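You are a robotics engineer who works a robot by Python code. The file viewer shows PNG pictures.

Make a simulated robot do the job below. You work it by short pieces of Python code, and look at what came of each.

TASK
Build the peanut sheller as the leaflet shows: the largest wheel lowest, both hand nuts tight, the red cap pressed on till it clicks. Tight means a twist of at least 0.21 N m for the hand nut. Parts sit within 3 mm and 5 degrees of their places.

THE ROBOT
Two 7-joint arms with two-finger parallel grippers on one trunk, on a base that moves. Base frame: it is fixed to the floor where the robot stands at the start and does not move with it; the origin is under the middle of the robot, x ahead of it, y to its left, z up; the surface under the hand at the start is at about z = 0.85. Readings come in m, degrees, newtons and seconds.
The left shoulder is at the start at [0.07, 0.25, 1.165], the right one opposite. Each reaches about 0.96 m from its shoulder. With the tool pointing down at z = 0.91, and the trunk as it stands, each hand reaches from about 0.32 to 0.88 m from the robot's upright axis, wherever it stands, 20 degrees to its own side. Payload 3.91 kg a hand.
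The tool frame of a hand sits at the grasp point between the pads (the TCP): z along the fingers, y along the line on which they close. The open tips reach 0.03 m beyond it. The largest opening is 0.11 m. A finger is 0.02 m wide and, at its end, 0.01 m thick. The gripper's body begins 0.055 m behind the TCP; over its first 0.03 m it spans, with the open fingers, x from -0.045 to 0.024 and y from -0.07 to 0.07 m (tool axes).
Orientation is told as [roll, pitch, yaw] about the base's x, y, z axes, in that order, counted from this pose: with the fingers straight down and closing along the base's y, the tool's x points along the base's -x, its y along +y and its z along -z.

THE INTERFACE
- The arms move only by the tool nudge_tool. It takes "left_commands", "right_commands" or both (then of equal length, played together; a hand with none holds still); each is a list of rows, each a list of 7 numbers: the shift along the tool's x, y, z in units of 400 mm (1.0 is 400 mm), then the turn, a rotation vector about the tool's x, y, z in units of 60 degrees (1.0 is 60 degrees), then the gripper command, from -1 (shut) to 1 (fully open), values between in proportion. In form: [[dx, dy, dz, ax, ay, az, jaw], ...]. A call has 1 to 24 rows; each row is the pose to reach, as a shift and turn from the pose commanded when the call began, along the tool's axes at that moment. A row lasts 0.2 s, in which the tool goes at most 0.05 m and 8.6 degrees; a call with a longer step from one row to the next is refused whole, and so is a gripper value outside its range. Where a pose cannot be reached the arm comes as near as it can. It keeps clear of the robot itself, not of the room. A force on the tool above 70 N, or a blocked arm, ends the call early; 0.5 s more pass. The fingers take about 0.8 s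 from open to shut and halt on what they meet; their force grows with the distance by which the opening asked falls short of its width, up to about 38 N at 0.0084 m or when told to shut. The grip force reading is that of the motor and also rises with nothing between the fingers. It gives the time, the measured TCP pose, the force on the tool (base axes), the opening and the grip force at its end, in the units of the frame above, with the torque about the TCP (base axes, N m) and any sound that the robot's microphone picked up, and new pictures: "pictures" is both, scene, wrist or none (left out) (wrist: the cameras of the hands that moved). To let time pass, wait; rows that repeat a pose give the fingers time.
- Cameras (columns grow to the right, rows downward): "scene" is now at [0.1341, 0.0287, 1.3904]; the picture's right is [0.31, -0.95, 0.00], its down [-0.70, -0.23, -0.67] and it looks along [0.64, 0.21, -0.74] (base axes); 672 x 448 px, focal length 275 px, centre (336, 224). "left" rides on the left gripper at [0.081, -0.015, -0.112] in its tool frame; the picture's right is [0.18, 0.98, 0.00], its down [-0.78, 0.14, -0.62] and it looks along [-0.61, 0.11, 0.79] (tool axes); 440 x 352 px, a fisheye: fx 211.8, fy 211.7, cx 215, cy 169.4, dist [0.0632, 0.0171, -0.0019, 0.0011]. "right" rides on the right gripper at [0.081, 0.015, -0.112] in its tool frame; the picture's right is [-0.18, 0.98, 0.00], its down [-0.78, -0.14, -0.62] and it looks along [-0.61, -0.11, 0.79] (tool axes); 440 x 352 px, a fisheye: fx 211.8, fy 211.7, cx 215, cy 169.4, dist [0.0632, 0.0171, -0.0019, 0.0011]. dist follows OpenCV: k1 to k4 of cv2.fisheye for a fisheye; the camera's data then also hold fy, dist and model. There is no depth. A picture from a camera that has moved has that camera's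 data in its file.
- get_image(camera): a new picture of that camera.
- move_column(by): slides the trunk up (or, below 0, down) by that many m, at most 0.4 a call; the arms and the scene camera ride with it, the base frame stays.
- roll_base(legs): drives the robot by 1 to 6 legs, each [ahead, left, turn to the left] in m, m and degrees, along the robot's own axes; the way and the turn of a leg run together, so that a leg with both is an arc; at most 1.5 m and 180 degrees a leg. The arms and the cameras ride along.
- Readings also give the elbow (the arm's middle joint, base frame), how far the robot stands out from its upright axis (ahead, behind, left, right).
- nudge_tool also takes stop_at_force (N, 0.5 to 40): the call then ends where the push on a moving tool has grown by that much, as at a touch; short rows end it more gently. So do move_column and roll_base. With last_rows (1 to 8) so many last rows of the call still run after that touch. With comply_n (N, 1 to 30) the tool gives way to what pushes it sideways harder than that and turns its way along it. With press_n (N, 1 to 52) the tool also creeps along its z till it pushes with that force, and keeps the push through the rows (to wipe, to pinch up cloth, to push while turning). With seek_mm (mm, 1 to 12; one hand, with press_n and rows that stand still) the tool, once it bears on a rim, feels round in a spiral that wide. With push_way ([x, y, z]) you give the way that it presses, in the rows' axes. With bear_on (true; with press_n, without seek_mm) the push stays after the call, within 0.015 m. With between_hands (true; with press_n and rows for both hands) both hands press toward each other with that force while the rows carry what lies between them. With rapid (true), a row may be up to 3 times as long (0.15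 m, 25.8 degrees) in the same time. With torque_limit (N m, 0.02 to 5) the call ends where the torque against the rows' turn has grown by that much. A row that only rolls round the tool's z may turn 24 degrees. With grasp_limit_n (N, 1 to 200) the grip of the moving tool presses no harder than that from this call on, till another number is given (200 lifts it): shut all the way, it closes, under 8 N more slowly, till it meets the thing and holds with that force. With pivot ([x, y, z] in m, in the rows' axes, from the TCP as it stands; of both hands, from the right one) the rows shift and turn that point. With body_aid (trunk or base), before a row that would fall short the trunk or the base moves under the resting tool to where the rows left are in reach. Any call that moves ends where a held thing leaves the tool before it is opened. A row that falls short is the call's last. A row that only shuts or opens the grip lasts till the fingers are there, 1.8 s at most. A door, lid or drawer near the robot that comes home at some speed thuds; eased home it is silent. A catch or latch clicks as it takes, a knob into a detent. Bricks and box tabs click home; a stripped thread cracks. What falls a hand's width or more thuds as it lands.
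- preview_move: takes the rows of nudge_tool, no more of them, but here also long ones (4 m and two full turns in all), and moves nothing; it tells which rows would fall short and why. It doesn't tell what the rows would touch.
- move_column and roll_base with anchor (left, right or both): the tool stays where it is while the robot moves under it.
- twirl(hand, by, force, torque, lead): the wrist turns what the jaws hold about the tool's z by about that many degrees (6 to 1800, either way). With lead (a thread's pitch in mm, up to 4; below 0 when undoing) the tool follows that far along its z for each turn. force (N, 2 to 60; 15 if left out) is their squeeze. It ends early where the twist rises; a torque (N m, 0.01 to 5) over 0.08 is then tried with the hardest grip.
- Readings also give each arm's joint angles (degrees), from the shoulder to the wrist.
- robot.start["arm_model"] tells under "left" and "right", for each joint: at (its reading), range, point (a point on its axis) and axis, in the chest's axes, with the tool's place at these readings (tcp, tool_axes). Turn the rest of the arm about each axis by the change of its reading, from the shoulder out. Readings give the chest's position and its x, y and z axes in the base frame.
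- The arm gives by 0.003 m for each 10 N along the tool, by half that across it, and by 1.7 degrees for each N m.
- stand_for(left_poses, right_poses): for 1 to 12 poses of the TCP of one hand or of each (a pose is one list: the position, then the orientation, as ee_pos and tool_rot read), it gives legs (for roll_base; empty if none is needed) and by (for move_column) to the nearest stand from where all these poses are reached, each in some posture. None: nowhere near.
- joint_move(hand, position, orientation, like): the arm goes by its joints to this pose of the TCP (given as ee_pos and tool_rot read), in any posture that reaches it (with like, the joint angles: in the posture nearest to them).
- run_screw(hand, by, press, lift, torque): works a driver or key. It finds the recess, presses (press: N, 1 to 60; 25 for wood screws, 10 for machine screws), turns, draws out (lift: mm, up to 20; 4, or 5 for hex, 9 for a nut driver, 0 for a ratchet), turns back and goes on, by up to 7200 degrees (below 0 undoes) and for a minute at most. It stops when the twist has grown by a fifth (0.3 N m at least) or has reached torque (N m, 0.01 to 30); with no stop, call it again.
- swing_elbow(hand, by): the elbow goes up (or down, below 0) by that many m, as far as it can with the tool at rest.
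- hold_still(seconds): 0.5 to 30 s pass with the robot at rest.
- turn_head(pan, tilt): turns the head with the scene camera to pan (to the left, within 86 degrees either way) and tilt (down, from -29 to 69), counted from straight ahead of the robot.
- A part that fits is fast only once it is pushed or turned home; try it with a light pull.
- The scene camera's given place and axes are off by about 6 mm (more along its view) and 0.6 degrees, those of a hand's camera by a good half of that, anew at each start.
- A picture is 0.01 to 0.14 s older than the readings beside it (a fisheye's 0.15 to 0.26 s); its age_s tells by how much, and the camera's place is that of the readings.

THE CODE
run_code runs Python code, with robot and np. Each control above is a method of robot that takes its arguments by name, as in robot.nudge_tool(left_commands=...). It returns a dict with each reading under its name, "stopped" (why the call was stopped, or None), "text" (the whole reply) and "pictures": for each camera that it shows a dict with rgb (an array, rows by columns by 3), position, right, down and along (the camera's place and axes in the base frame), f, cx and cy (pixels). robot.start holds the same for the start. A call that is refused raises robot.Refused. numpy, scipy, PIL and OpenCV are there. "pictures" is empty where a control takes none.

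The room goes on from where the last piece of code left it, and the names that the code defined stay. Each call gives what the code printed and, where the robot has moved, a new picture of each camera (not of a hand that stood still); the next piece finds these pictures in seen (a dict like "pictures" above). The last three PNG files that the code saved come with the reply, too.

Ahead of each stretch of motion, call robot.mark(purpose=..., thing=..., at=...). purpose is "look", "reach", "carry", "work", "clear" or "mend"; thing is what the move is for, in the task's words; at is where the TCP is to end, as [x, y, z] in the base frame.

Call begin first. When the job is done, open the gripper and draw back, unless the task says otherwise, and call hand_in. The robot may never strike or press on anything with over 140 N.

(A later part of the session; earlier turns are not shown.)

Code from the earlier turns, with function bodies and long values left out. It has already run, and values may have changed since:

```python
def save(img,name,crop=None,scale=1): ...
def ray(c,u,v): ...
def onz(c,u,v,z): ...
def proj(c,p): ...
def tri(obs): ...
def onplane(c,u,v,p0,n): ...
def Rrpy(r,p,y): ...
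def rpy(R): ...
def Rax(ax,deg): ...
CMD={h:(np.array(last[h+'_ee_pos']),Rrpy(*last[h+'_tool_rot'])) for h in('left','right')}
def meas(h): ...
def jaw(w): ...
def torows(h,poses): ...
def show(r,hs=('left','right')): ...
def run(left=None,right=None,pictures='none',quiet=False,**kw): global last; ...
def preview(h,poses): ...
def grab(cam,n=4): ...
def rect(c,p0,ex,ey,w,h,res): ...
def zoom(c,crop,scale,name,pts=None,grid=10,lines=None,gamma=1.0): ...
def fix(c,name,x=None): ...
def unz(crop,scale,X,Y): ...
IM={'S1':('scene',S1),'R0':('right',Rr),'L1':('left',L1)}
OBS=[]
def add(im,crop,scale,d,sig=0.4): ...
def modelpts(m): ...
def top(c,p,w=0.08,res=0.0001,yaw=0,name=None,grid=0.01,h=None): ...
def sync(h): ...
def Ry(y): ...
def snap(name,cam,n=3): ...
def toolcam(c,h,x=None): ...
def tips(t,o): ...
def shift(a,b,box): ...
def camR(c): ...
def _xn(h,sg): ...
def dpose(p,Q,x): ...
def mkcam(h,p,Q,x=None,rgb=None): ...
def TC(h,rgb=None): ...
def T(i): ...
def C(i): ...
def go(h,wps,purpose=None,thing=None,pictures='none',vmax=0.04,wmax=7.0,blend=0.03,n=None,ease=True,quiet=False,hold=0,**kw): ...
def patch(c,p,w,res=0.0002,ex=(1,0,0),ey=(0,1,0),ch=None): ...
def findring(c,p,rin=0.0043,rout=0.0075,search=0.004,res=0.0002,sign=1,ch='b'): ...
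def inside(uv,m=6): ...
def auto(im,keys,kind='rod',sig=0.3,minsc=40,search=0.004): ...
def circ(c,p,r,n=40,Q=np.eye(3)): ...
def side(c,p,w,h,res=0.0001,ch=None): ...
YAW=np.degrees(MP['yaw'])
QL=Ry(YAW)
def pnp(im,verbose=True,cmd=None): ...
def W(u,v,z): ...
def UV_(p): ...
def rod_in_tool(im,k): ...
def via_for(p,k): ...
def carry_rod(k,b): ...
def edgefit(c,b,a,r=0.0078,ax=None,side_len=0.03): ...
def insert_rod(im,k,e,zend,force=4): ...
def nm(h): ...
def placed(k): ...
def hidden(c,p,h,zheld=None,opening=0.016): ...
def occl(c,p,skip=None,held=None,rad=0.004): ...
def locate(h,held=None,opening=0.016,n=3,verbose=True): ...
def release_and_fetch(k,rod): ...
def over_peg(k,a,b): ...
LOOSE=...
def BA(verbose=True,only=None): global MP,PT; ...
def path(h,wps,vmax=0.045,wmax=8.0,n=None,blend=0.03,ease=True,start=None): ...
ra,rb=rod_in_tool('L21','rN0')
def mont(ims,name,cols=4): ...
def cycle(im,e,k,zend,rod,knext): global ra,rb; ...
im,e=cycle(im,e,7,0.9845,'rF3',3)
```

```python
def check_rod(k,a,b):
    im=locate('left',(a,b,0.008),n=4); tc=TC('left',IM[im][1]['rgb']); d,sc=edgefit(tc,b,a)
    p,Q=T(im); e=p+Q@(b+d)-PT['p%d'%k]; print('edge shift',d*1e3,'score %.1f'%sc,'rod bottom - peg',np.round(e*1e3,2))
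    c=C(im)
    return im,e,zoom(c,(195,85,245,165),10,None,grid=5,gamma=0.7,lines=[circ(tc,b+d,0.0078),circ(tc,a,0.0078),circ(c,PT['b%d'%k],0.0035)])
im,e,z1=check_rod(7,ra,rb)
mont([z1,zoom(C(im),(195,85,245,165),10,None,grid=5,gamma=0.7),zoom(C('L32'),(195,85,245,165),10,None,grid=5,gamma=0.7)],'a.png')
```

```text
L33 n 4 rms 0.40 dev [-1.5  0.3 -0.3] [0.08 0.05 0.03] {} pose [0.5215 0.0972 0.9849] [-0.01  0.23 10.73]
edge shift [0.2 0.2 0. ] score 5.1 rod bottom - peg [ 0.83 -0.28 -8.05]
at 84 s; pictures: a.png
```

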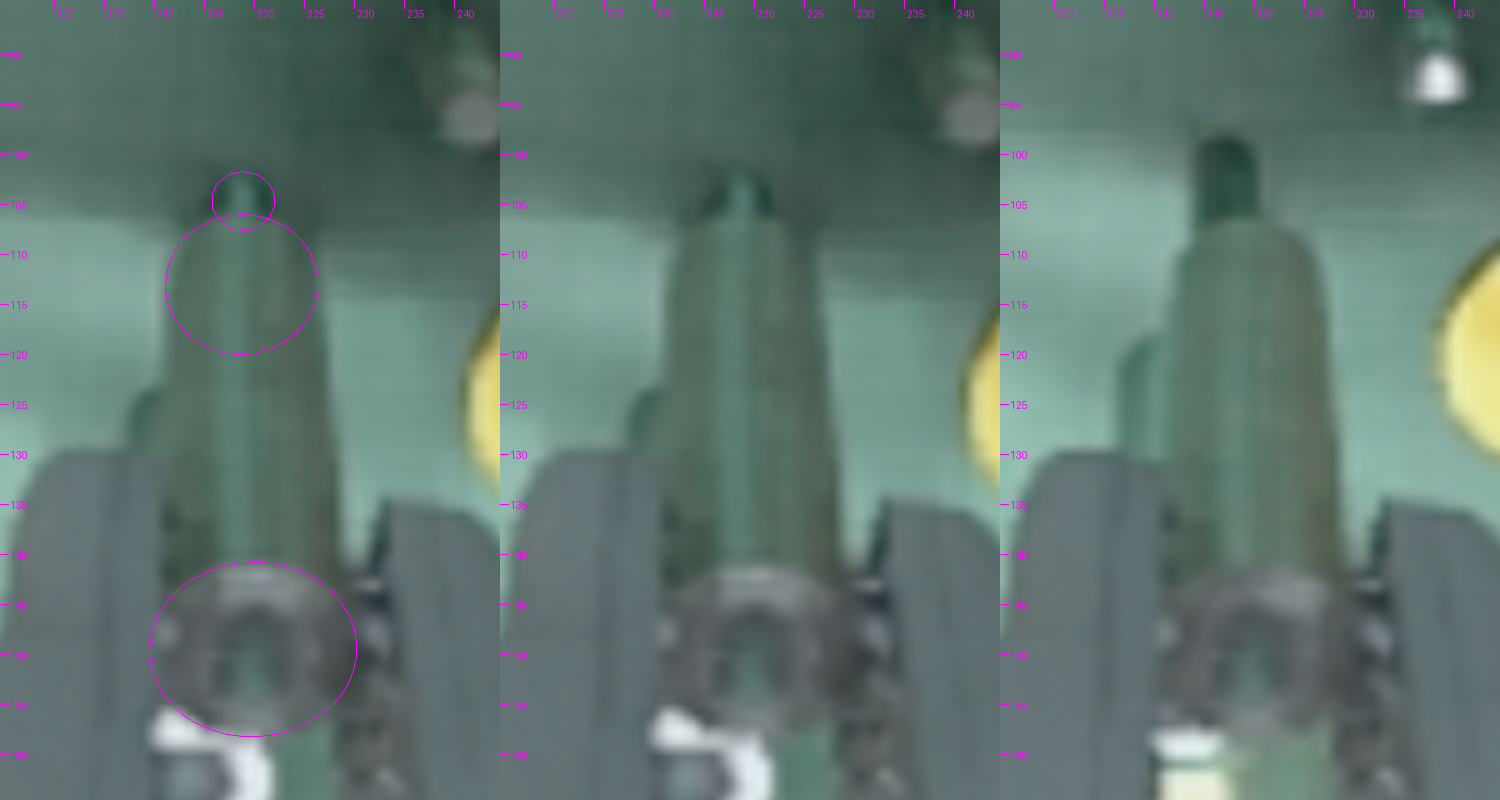

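```python
CMD['left']=T(im)
ra,rb=release_and_fetch(7,'rF3')
im,e=over_peg(3,ra,rb)
```

```text
t 88.7 stopped: None | sound: None
  left pos [0.4724, 0.4488, 0.9465] rot [-0.2, -0.2, 10.5] F [0.1, -0.4, -0.2] T [-0.01, -0.03, -0.03] open 0.0278 grip 0.1 q [82.7, 80.8, -85.1, 115.6, 87.7, -88.0, 45.3]
  err mm [ 0.4  0.1 -1.4] deg [-0.16 -0.23 -0.18]
t 90.0 stopped: None | sound: None
  left pos [0.4719, 0.4493, 0.9461] rot [-0.2, 0.0, 10.4] F [0.1, 0.5, 0.3] T [0.05, -0.03, -0.02] open 0.0151 grip 14.2 q [82.6, 80.9, -85.1, 115.6, 87.9, -88.1, 45.2]
L34 n 3 rms 0.13 dev [ 1.3 -0.8  0.4] [-0.05 -0.01  0.01] {} pose [0.4732 0.4485 0.9465] [-0.25 -0.01 10.41]
rod in tool [ 1.1572  0.4213 19.1539] [ 1.1636  0.7192 88.1533]
t 92.8 stopped: None | sound: None
  left pos [0.506, 0.1862, 0.998] rot [0.1, 0.1, 11.0] F [0.0, 0.1, -0.5] T [-0.01, 0.02, 0.06] open 0.0151 grip 13.6 q [90.2, 46.6, -85.0, 117.1, 92.4, -94.6, 81.6]
  err mm [ 1.4 -1.3 -1. ] deg [0.08 0.12 0.32]
L35 n 6 rms 0.41 dev [0.4 0.5 3. ] [ 0.   -0.06  0.  ] {} pose [0.5064 0.1867 1.001 ] [ 0.09  0.04 11.  ]
edge shift [-0.4  0.2  0. ] score 5.8 rod bottom - peg [ 2.09 -0.37  8.94]
at 93 s; pictures: scene, left, a.png
```

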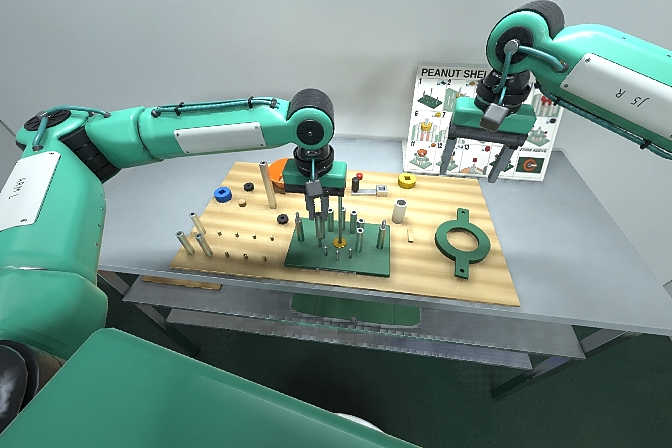

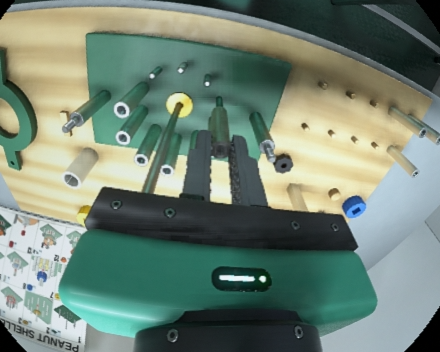

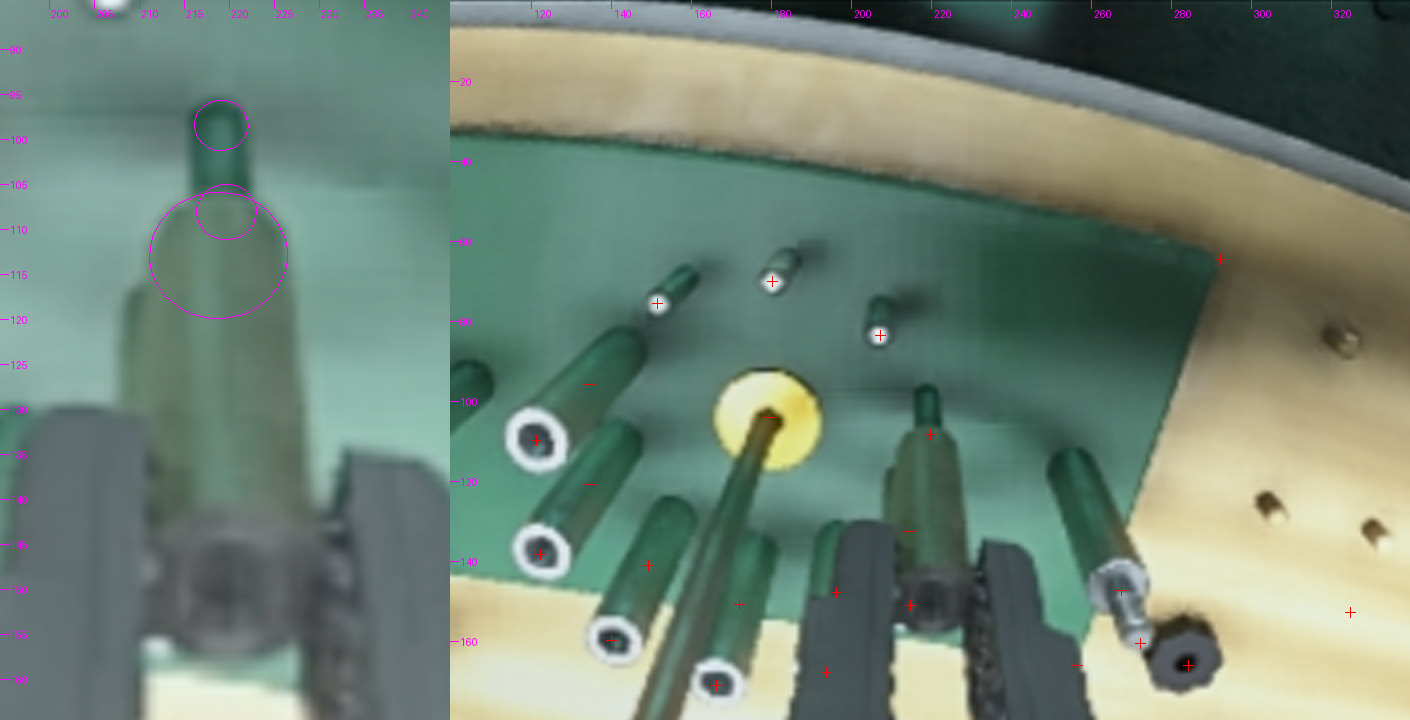

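```python
LOOSE['L35']=(1.5,1.5,4)
def carry_rod(k,b):
    p,Q=CMD['left']; pg=PT['p%d'%k]; tgt=pg+[0,0,0.007]-QL@b; ZC=1.068
    d=tgt-p; d[2]=0; d/=np.linalg.norm(d)
    wps=[(p+[0,0,0.075],QL,None),([*(p+0.04*d)[:2],ZC],None,None)]+[([v[0],v[1],ZC],None,None) for v in via_for(p,k)]+[([tgt[0],tgt[1],ZC-0.006],None,None),(tgt,None,None)]
    return go('left',wps,'carry','rod',blend=0.02,vmax=0.042,ease='soft')
im,e=cycle(im,e*0.88,3,0.986,'rN3',6)
```

```text
t 94.0 stopped: None | sound: None
  left pos [0.503, 0.1882, 0.9849] rot [0.0, 0.1, 11.0] F [-0.3, -1.4, 3.3] T [-0.1, -0.08, 0.03] open 0.0151 grip 14.0 q [88.8, 47.0, -85.6, 117.7, 90.8, -93.5, 81.7]
  err mm [-1.5  1.2 -1.1] deg [-0.1   0.04 -0.  ]
t 97.9 stopped: None | sound: None
  left pos [0.4099, 0.4394, 0.9459] rot [0.2, 0.0, 10.4] F [0.6, -0.2, -0.4] T [0.03, 0.03, -0.01] open 0.0294 grip 0.0 q [80.3, 88.1, -84.0, 126.1, 87.3, -87.3, 48.5]
  err mm [-1.1  1.8 -1.9] deg [ 0.2   0.04 -0.28]
t 99.1 stopped: None | sound: None
  left pos [0.4099, 0.439, 0.9461] rot [0.0, -0.1, 10.8] F [-0.2, -0.1, 0.3] T [0.0, -0.04, 0.02] open 0.0155 grip 13.7 q [80.2, 88.2, -83.9, 126.2, 87.3, -87.1, 48.8]
L36 n 1 rms 0.22 dev [ 0.1 -0.4  0.2] [ 0.01 -0.   -0.01] {} pose [0.41   0.4386 0.9463] [ 0.01 -0.1  10.79]
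rod in tool [-0.6757 -1.1145 19.0248] [-0.5493 -1.1284 88.0247]
t 103.2 stopped: None | sound: None
  left pos [0.4912, 0.1118, 0.9966] rot [0.1, -0.1, 10.8] F [0.3, -0.1, -0.7] T [-0.02, 0.01, -0.01] open 0.0153 grip 14.4 q [91.9, 36.4, -86.8, 116.4, 92.9, -93.2, 91.0]
  err mm [-1.5  1.7 -2.1] deg [ 0.12 -0.08  0.12]
L37 n 3 rms 0.36 dev [ 0.7 -0.5 -0.4] [-0.08 -0.06  0.01] {} pose [0.4919 0.1113 0.9962] [ 0.01 -0.14 10.81]
edge shift [-0.2 -0.8  0. ] score 6.2 rod bottom - peg [-0.23  0.43  4.5 ]
at 103 s; pictures: scene, left, a.png
```

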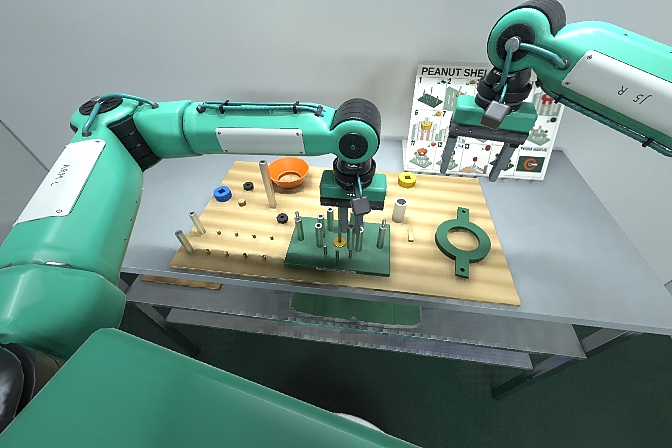

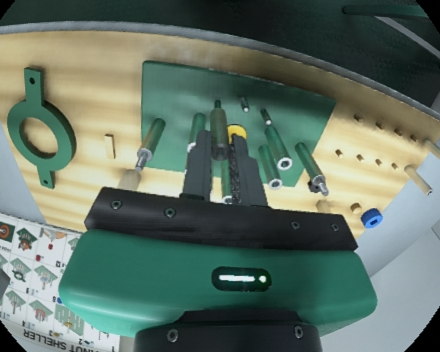

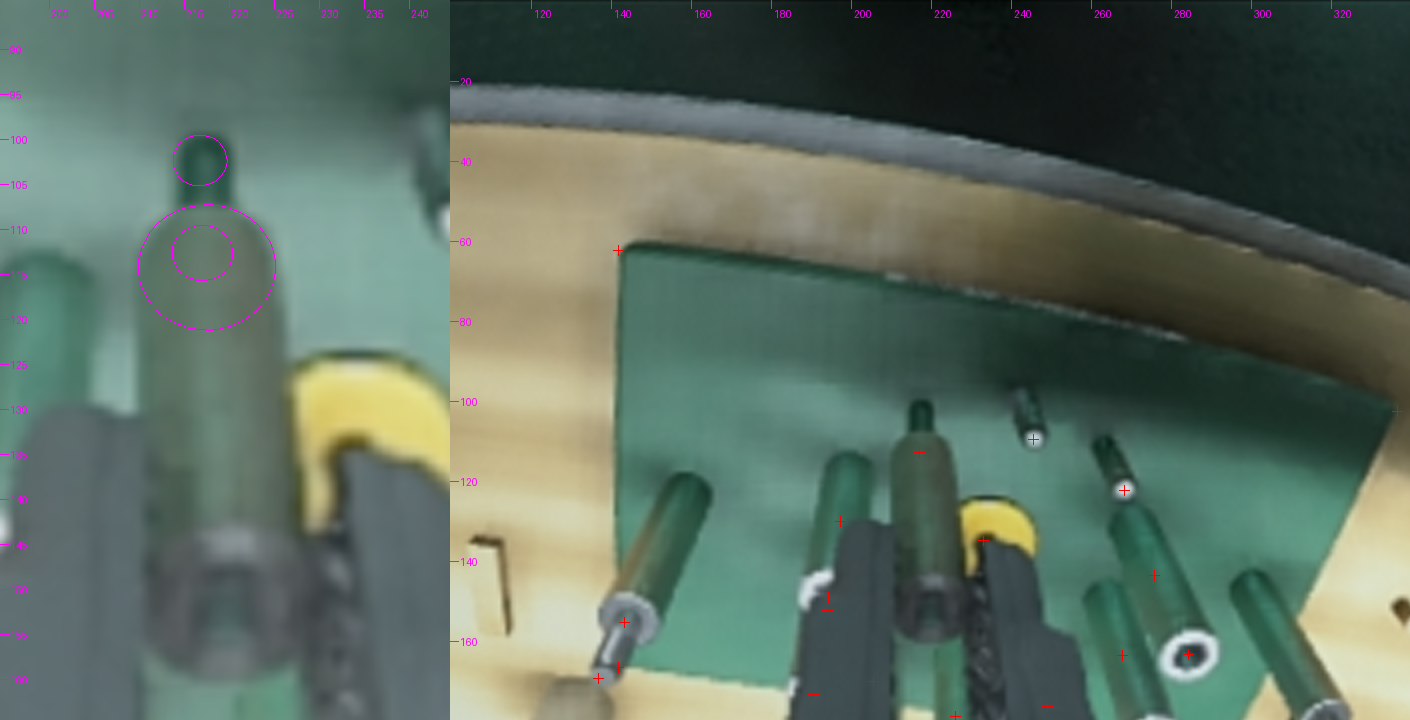

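```python
GZ=0.0215
e[1]=0.0
im,e=cycle(im,e,6,0.9865,'rF4',4)
```

```text
t 104.1 stopped: None | sound: None
  left pos [0.4906, 0.1112, 0.9886] rot [-0.1, -0.3, 10.8] F [0.7, -1.8, -0.7] T [-0.09, -0.07, 0.0] open 0.0153 grip 13.8 q [91.1, 36.6, -87.3, 116.8, 91.8, -92.5, 91.1]
  err mm [-1.6 -0.1  2.1] deg [-0.08 -0.18 -0.01]
t 108.9 stopped: None | sound: None
  left pos [0.4661, 0.4948, 0.9508] rot [-0.2, 0.2, 10.3] F [0.2, 0.5, -0.1] T [0.0, 0.01, 0.0] open 0.0283 grip 0.1 q [79.4, 84.9, -81.3, 112.5, 88.6, -88.5, 37.8]
  err mm [2.7 0.6 2. ] deg [-0.23  0.16 -0.38]
t 110.0 stopped: None | sound: None
  left pos [0.4662, 0.4945, 0.9511] rot [0.0, 0.1, 10.3] F [-0.2, 0.6, 0.8] T [-0.03, -0.03, -0.01] open 0.0154 grip 13.9 q [79.4, 84.8, -81.3, 112.6, 88.3, -88.6, 38.0]
L38 n 1 rms 0.15 dev [-0.7 -1.4  0.1] [-0.06 -0.01 -0.06] {} pose [0.4655 0.4931 0.9512] [-0.06  0.1  10.24]
rod in tool [ 1.8134  1.4506 23.8464] [ 1.6927  1.5195 92.8463]
t 114.1 stopped: None | sound: None
  left pos [0.4836, 0.1654, 1.002] rot [0.0, 0.1, 10.8] F [0.2, 0.1, -0.3] T [-0.01, -0.02, 0.01] open 0.0153 grip 13.9 q [89.3, 44.7, -84.3, 120.2, 92.0, -94.7, 86.3]
  err mm [-1.2 -0.7 -1.5] deg [-0.02  0.1   0.12]
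L39 n 5 rms 0.27 dev [0.5 0.3 0.1] [ 0.    0.01 -0.03] {} pose [0.4841 0.1657 1.0021] [ 0.    0.11 10.77]
edge shift [0.2 0.6 0. ] score 5.7 rod bottom - peg [-1.12  0.11  5.59]
at 114 s; pictures: scene, left, a.png
```

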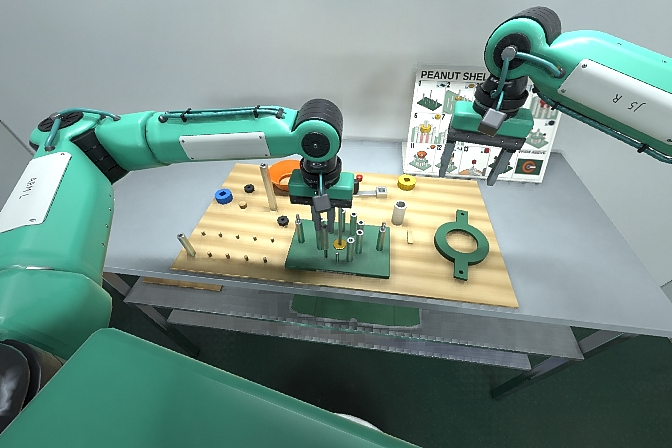

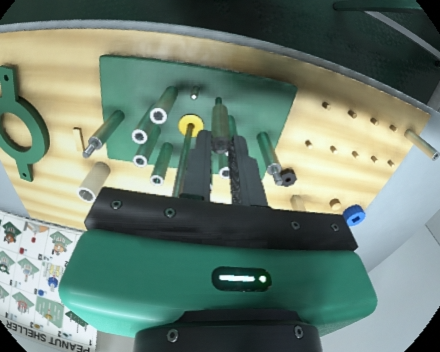

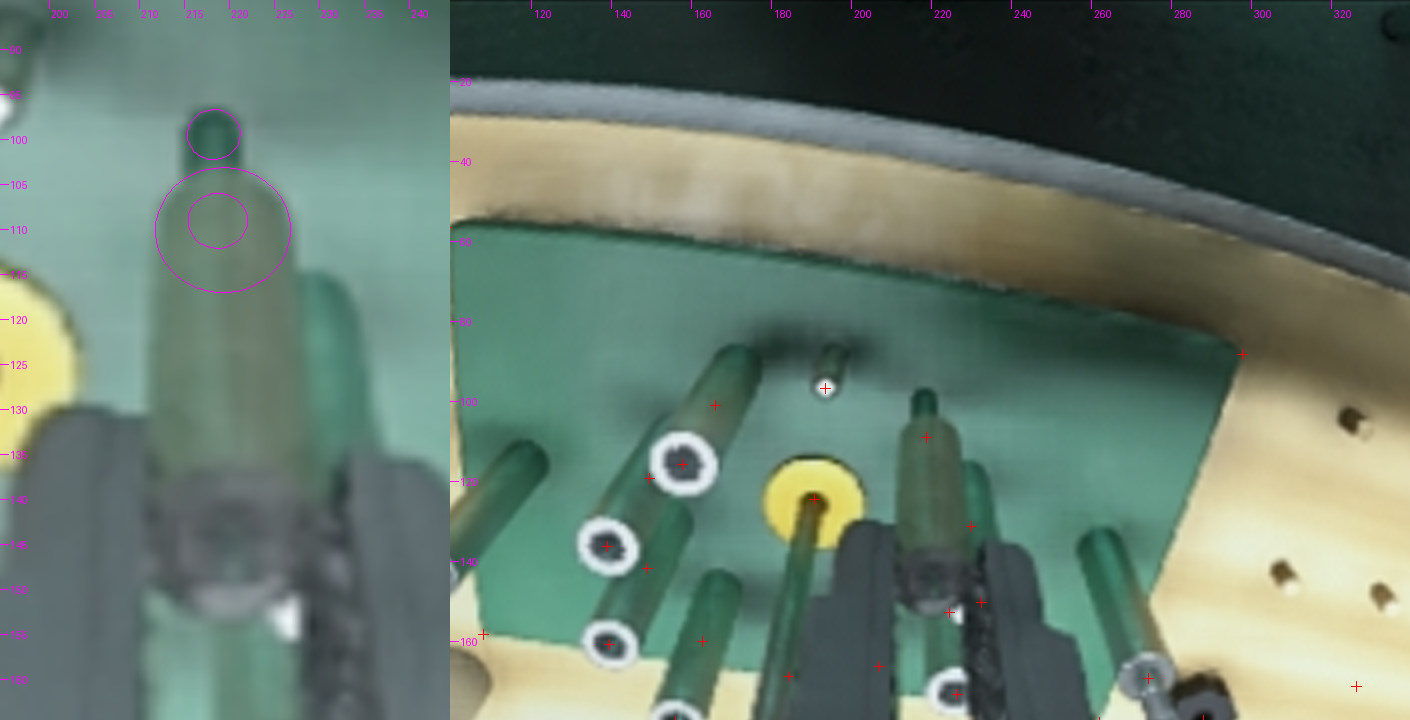

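```python
GZ=0.0205
e[1]+=0.0002
im,e=cycle(im,e,4,0.987,'rN4',5)
```

```text
t 115.3 stopped: None | sound: None
  left pos [0.4844, 0.1664, 0.9875] rot [0.0, 0.1, 10.8] F [0.1, 0.8, -0.9] T [-0.02, 0.02, -0.05] open 0.0153 grip 13.8 q [87.8, 44.8, -85.1, 120.2, 90.2, -93.6, 86.2]
  err mm [-0.8  1.   0.5] deg [-0.   -0.01  0.03]
t 119.3 stopped: None | sound: None
  left pos [0.4018, 0.4839, 0.9481] rot [-0.2, -0.4, 10.6] F [0.3, 0.1, 0.5] T [-0.01, 0.0, -0.01] open 0.0288 grip 0.0 q [77.5, 93.3, -82.2, 123.2, 87.7, -85.2, 40.7]
  err mm [-0.8  0.8  0.4] deg [-0.12 -0.43 -0.08]
t 120.5 stopped: None | sound: None
  left pos [0.4022, 0.484, 0.9476] rot [0.0, 0.0, 10.6] F [0.4, 0.0, -0.5] T [0.0, 0.0, -0.01] open 0.0152 grip 13.0 q [77.4, 93.0, -82.1, 123.0, 87.8, -85.5, 40.7]
rod in tool [-0.326  -1.1934 20.6292] [-0.2578 -1.2173 89.6292]
t 124.0 stopped: None | sound: None
  left pos [0.4806, 0.1365, 0.9992] rot [0.0, -0.1, 10.6] F [0.6, 1.1, -0.7] T [0.02, 0.01, -0.01] open 0.0149 grip 14.2 q [88.8, 40.5, -84.0, 119.8, 91.6, -95.0, 89.8]
  err mm [ 1.8  0.2 -1. ] deg [ 0.02 -0.1  -0.08]
L41 n 3 rms 0.20 dev [0.7 0.3 0.9] [ 0.04 -0.01  0.01] {} pose [0.4813 0.1368 1.0001] [ 0.04 -0.12 10.61]
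edge shift [ 0.2 -1.   0. ] score 6.8 rod bottom - peg [ 2.69 -0.41  6.9 ]
at 124 s; pictures: scene, left, a.png
```

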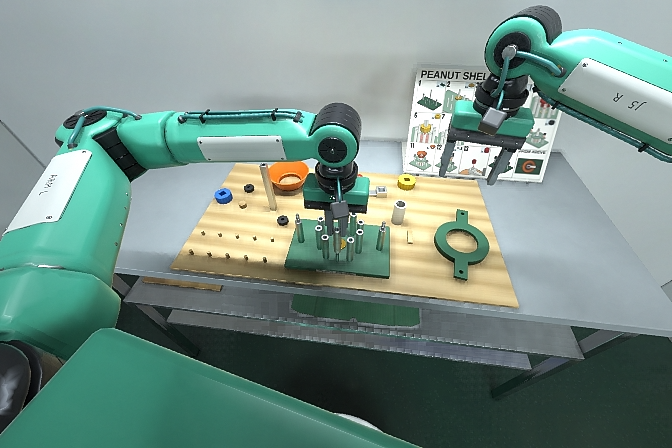

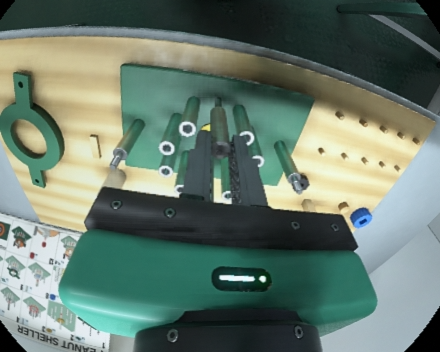

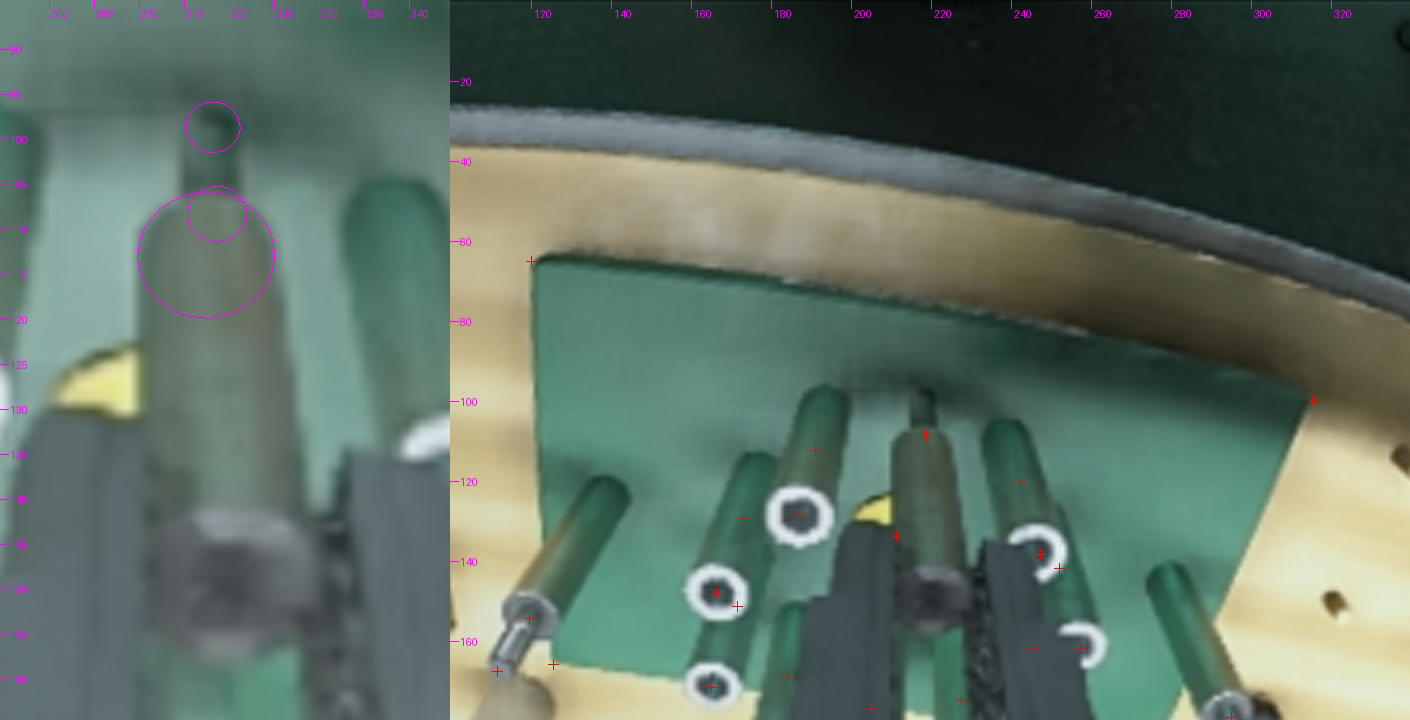

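```python
r=insert_rod(im,5,np.array([0.0022,-0.0002,0]),0.9875)
im5,e5,z1=check_rod(5,ra,rb)
mont([z1]+[top(C(i),PT['shaft'],0.04,0.0001,grid=0.005) for i in('R5','R7','R8','L12','L13','L22')],'a.png')
print(PT['shaft'])
```

```text
t 125.0 stopped: None | sound: None
  left pos [0.4793, 0.1377, 0.9887] rot [0.0, -0.1, 10.6] F [-0.1, -0.2, -0.1] T [0.01, 0.01, 0.03] open 0.0149 grip 14.1 q [87.7, 40.7, -84.6, 120.2, 90.1, -94.2, 90.0]
  err mm [0.2 0.7 1.2] deg [-0.04  0.01 -0.01]
L42 n 2 rms 0.17 dev [ 0.1 -1.3 -0.3] [-0.03 -0.03 -0.02] {} pose [0.4794 0.1364 0.9884] [-0.03 -0.12 10.58]
edge shift [ 0.2 -1.   0. ] score 6.1 rod bottom - peg [ 0.72 -0.95 -4.81]
[0.603  0.3633 1.0064]
at 125 s; pictures: scene, left, a.png
```

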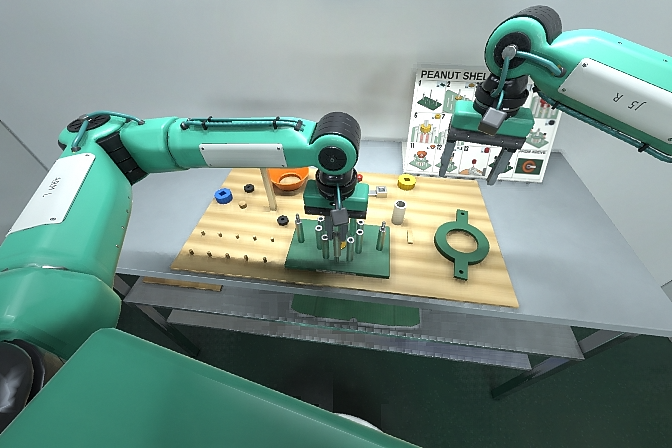

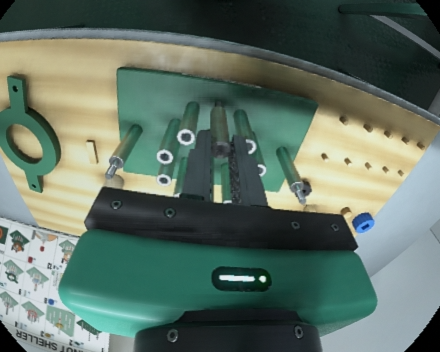

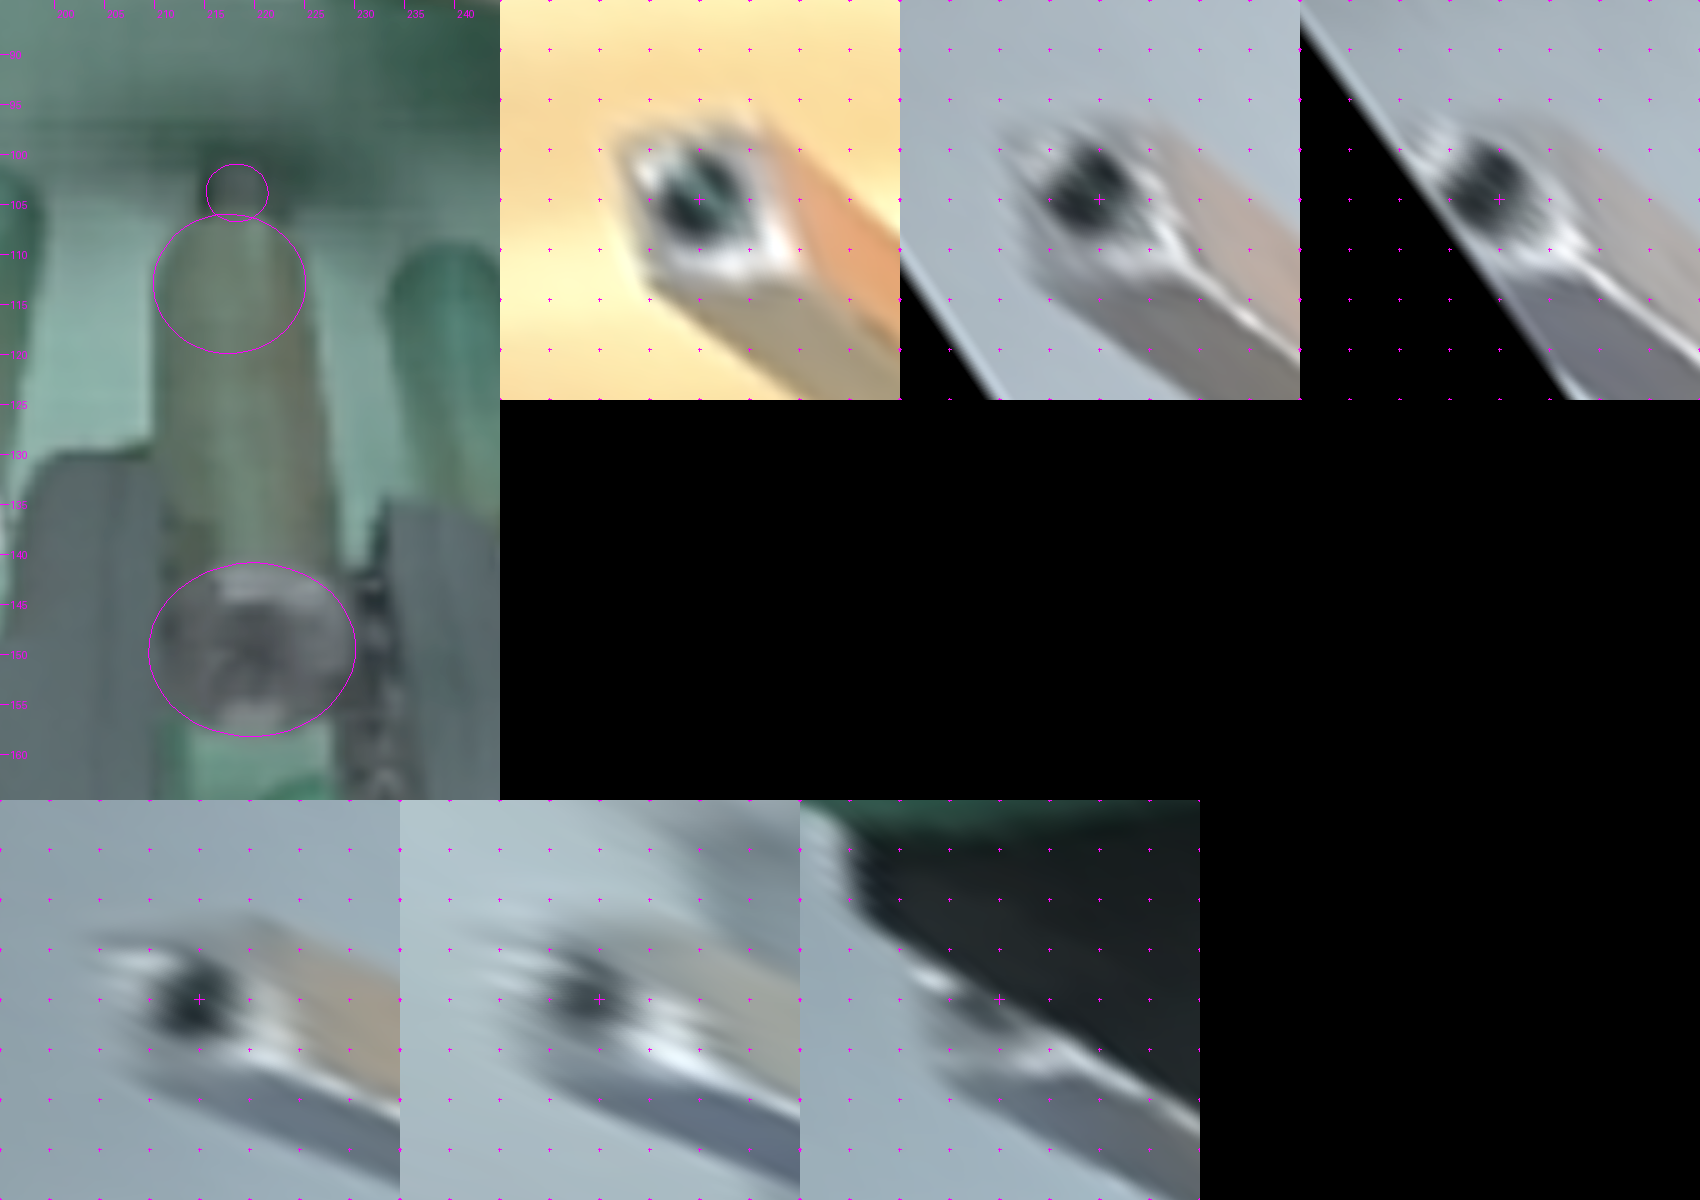

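```python
CMD['left']=T(im5); p,Q=CMD['left']; g=PT['shaft']
preview('left',[(g+[0,0,0.045],QL,0),(g+[0,0,-0.03],QL,0),(g+[0,0,0.15],QL,0),(W(0,0,1.175),QL,0),(W(0,0,1.16),QL,0),(W(0,0,1.0),QL,0)])
robot.mark(purpose='clear',thing='rod',at=[float(p[0]),float(p[1]),1.08])
run(left=[(p,Q,jaw(0.027))],quiet=True); placed(5)
d=g-p; d[2]=0; d/=np.linalg.norm(d)
r=go('left',[([p[0],p[1],1.085],None,None),([*(p+0.08*d)[:2],1.09],QL,jaw(0.036)),(g+[0,0,0.085],None,None),(g+[0,0,0.047],QL,None)],'reach','shaft',blend=0.02,ease='soft')
im=locate('left',opening=0.036); c=C(im); s=snap('S43','scene')
mont([zoom(c,(0,0,440,200),3,None,pts=[proj(c,v) for k,v in PT.items()],grid=20),top(c,g,0.04,0.0001,yaw=YAW,grid=0.005),zoom(s,(285,190,395,280),8,None,pts=[proj(C('S43'),PT['t%d'%k]) for k in range(10)])],'a.png',2)
```

```text
every row is in reach
t 129.5 stopped: None | sound: None
  left pos [0.601, 0.3622, 1.0526] rot [-0.2, 0.0, 10.7] F [-0.2, 0.7, -0.4] T [0.01, 0.02, 0.02] open 0.0357 grip 0.1 q [93.3, 57.4, -81.8, 96.0, 92.9, -100.5, 49.7]
  err mm [-2.  -1.1 -0.8] deg [-0.2  -0.04  0.02]
L43 n 3 rms 0.53 dev [ 0.1  1.8 -0.2] [ 0.09 -0.02  0.01] {} pose [0.6011 0.364  1.0524] [-0.12 -0.04 10.71]
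at 129 s; pictures: scene, left, a.png
```

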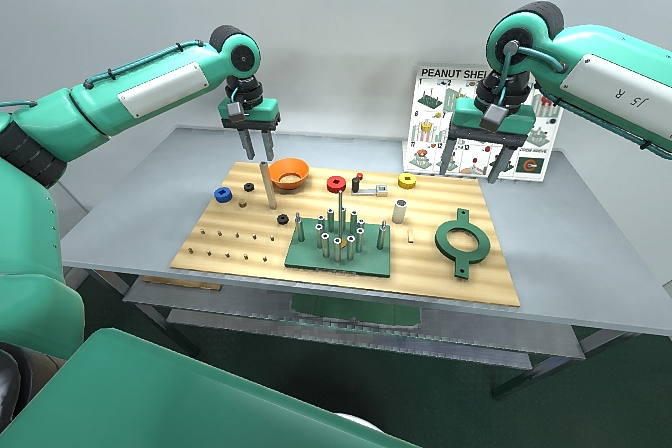

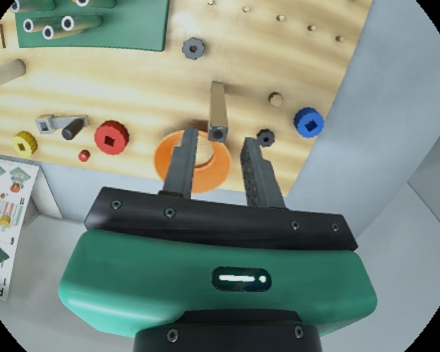

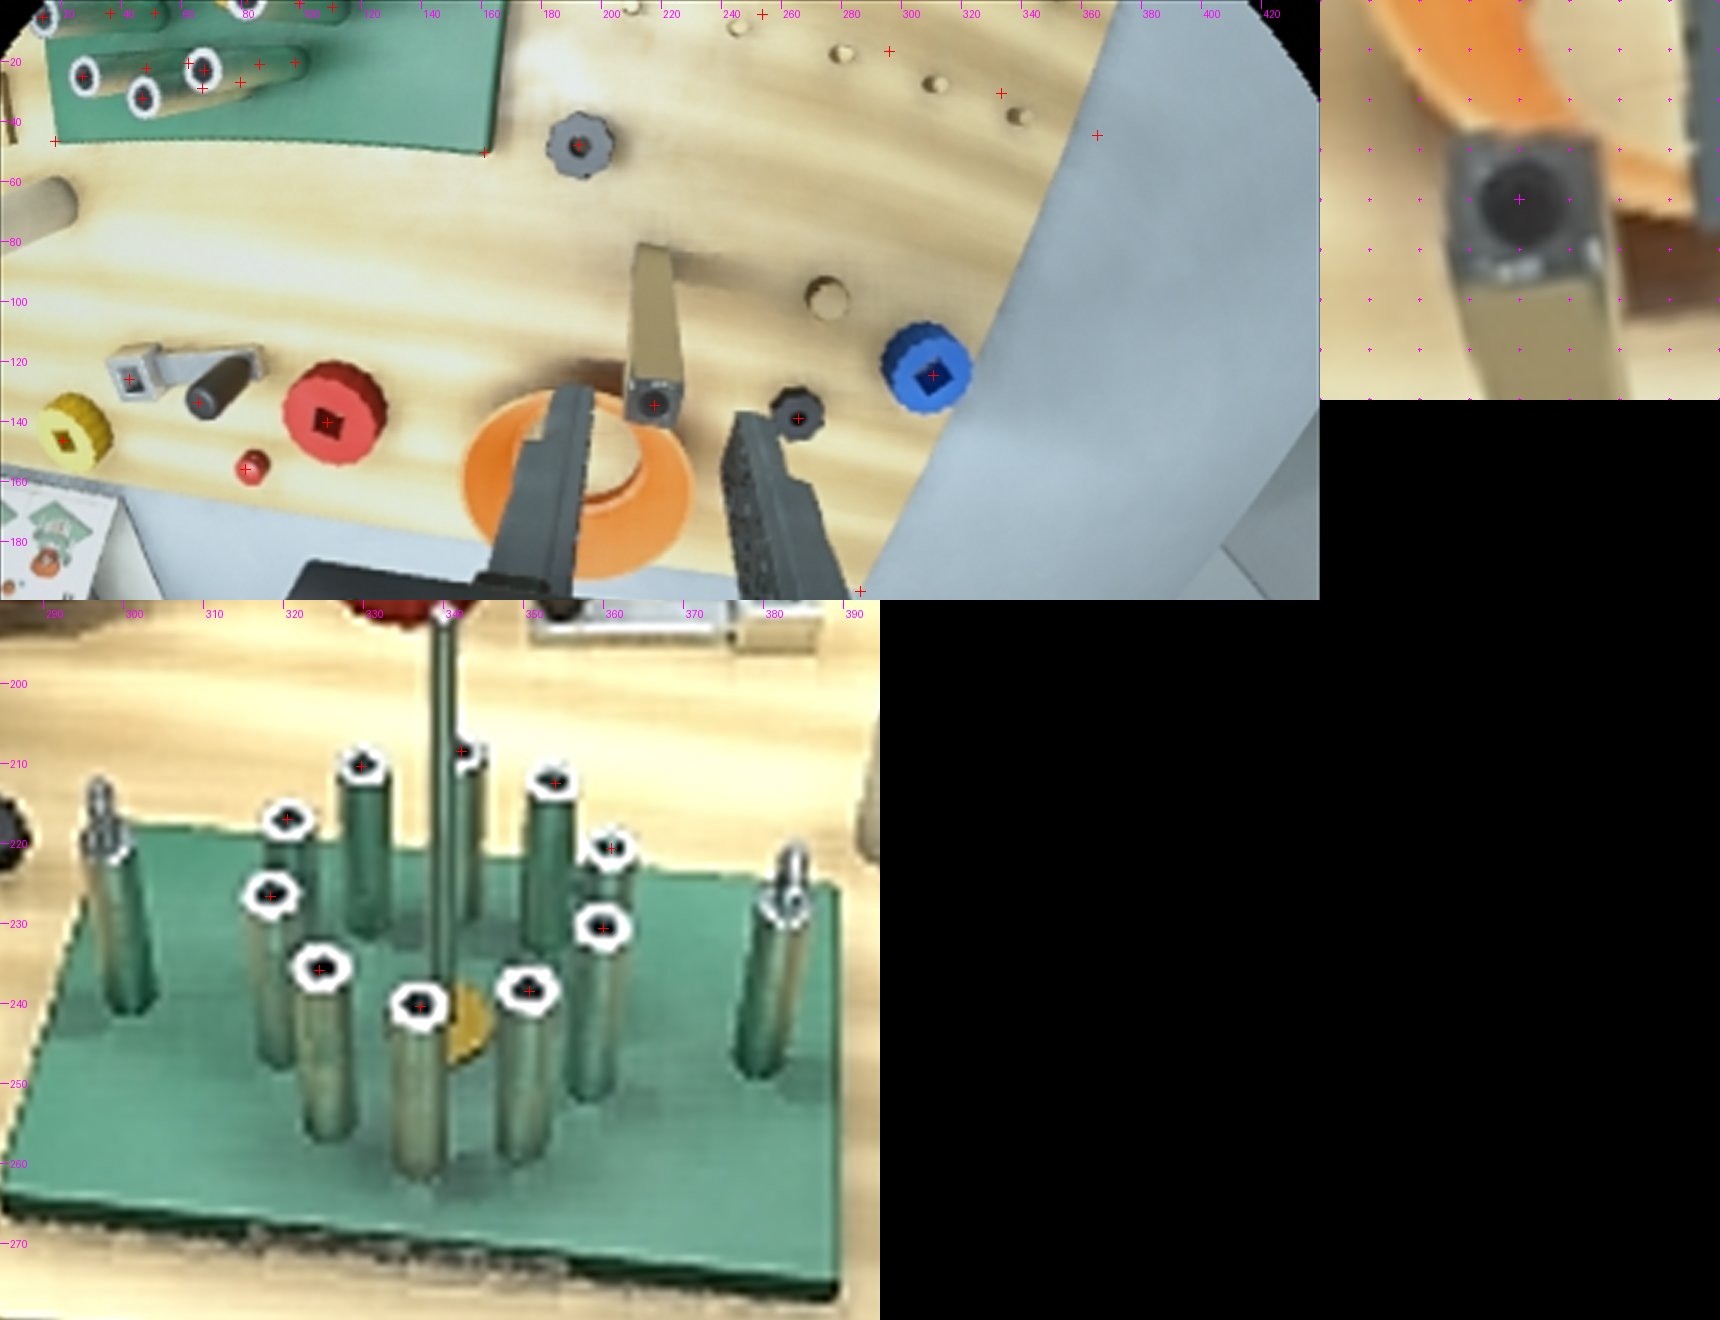

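```python
add(im,(0,0),3,dict(nutA=(581,146),nutB=(798,418),blue=(934,376),red=(328,423),yellow=(63,440),crank=(130,379),cFL=(485,153),cFR=(57,142)),0.5)
OBS.append((im,'shaft',*proj(c,g+QL@np.array([0.00035,-0.00035,0])),0.3))
BA(only=2); g=PT['shaft']; print(g)
CMD['left']=T(im); QS=Ry(YAW+2)
r=go('left',[(g+[0,0,0.03],QS,jaw(0.03)),(g+[0,0,-0.034],QS,jaw(0.026))],'reach','shaft',vmax=0.025,blend=0.005)
p,Q=CMD['left']; r=run(left=[(p,Q,-1.0)],grasp_limit_n=20)
im=locate('left'); c=C(im); IMS=im
def sq(c,p,s,Q=np.eye(3),n=6):
    cs=[np.array([a,b,0])*s/2 for a,b in((1,1),(1,-1),(-1,-1),(-1,1),(1,1))]
    return proj(c,np.array([p+Q@(cs[i]+(cs[i+1]-cs[i])*t) for i in range(4) for t in np.linspace(0,1,n)]))
zoom(c,(130,30,340,200),7,'a.png',pts=[proj(c,v) for k,v in PT.items()],lines=[sq(c,np.array([g[0],g[1],0.8585]),0.015,QS),sq(c,np.array([g[0],g[1],0.95]),0.015,QS)])
```

```text
scene [ 2.2 -4.1 -9.9] [-0.03  0.03  0.44] sd [1.6 1.8 1.4]
left [ 3.7 -4.  -1. ] [-0.14 -0.27  0.12] sd [0.5 0.2 0.8]
right [ 1.9  3.3 -3.7] [-0.34 -0.63 -0.02] sd [0.5 0.3 0.8]
x 0.5263 y 0.1451 yaw 0.1835 zp 0.8730 rr 0.0480 zpeg 0.9036 zpin 1.0372 dp 0.0949 zsh 0.9432 zst 0.9652 a 0.0734 b 0.1183 fw 0.0094 fo 0.0006 fz 0.0302
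L42 rms 0.12 dev [ 0.  -1.3 -0.4] [-0.03 -0.02 -0.02] {}
L43 rms 0.22 dev [ 0.1  1.4 -0.2] [ 0.08 -0.02  0.01] {}
[0.6024 0.3623 1.0071]
t 131.1 stopped: None | sound: None
  left pos [0.6023, 0.3602, 0.9756] rot [0.2, -0.2, 12.9] F [0.1, -0.3, 0.3] T [0.01, 0.0, 0.01] open 0.0262 grip 0.1 q [86.1, 57.8, -83.5, 97.4, 87.9, -93.5, 52.3]
  err mm [-0.1 -2.1  2.5] deg [ 0.24 -0.15  0.22]
t 132.1 stopped: None | sound: None
  left pos [0.6023, 0.3607, 0.9754] rot [0.4, 0.3, 12.9] F [-0.8, 0.8, 1.4] T [0.06, 0.01, 0.01] open 0.0156 grip 19.3 q [86.1, 57.7, -83.5, 97.2, 88.1, -93.7, 52.1]
L44 n 1 rms 0.17 dev [-0.3  0.7 -0.6] [ 0.08 -0.06 -0.09] {} pose [0.602  0.3614 0.9748] [ 0.47  0.22 12.81]
at 132 s; pictures: scene, left, a.png
```

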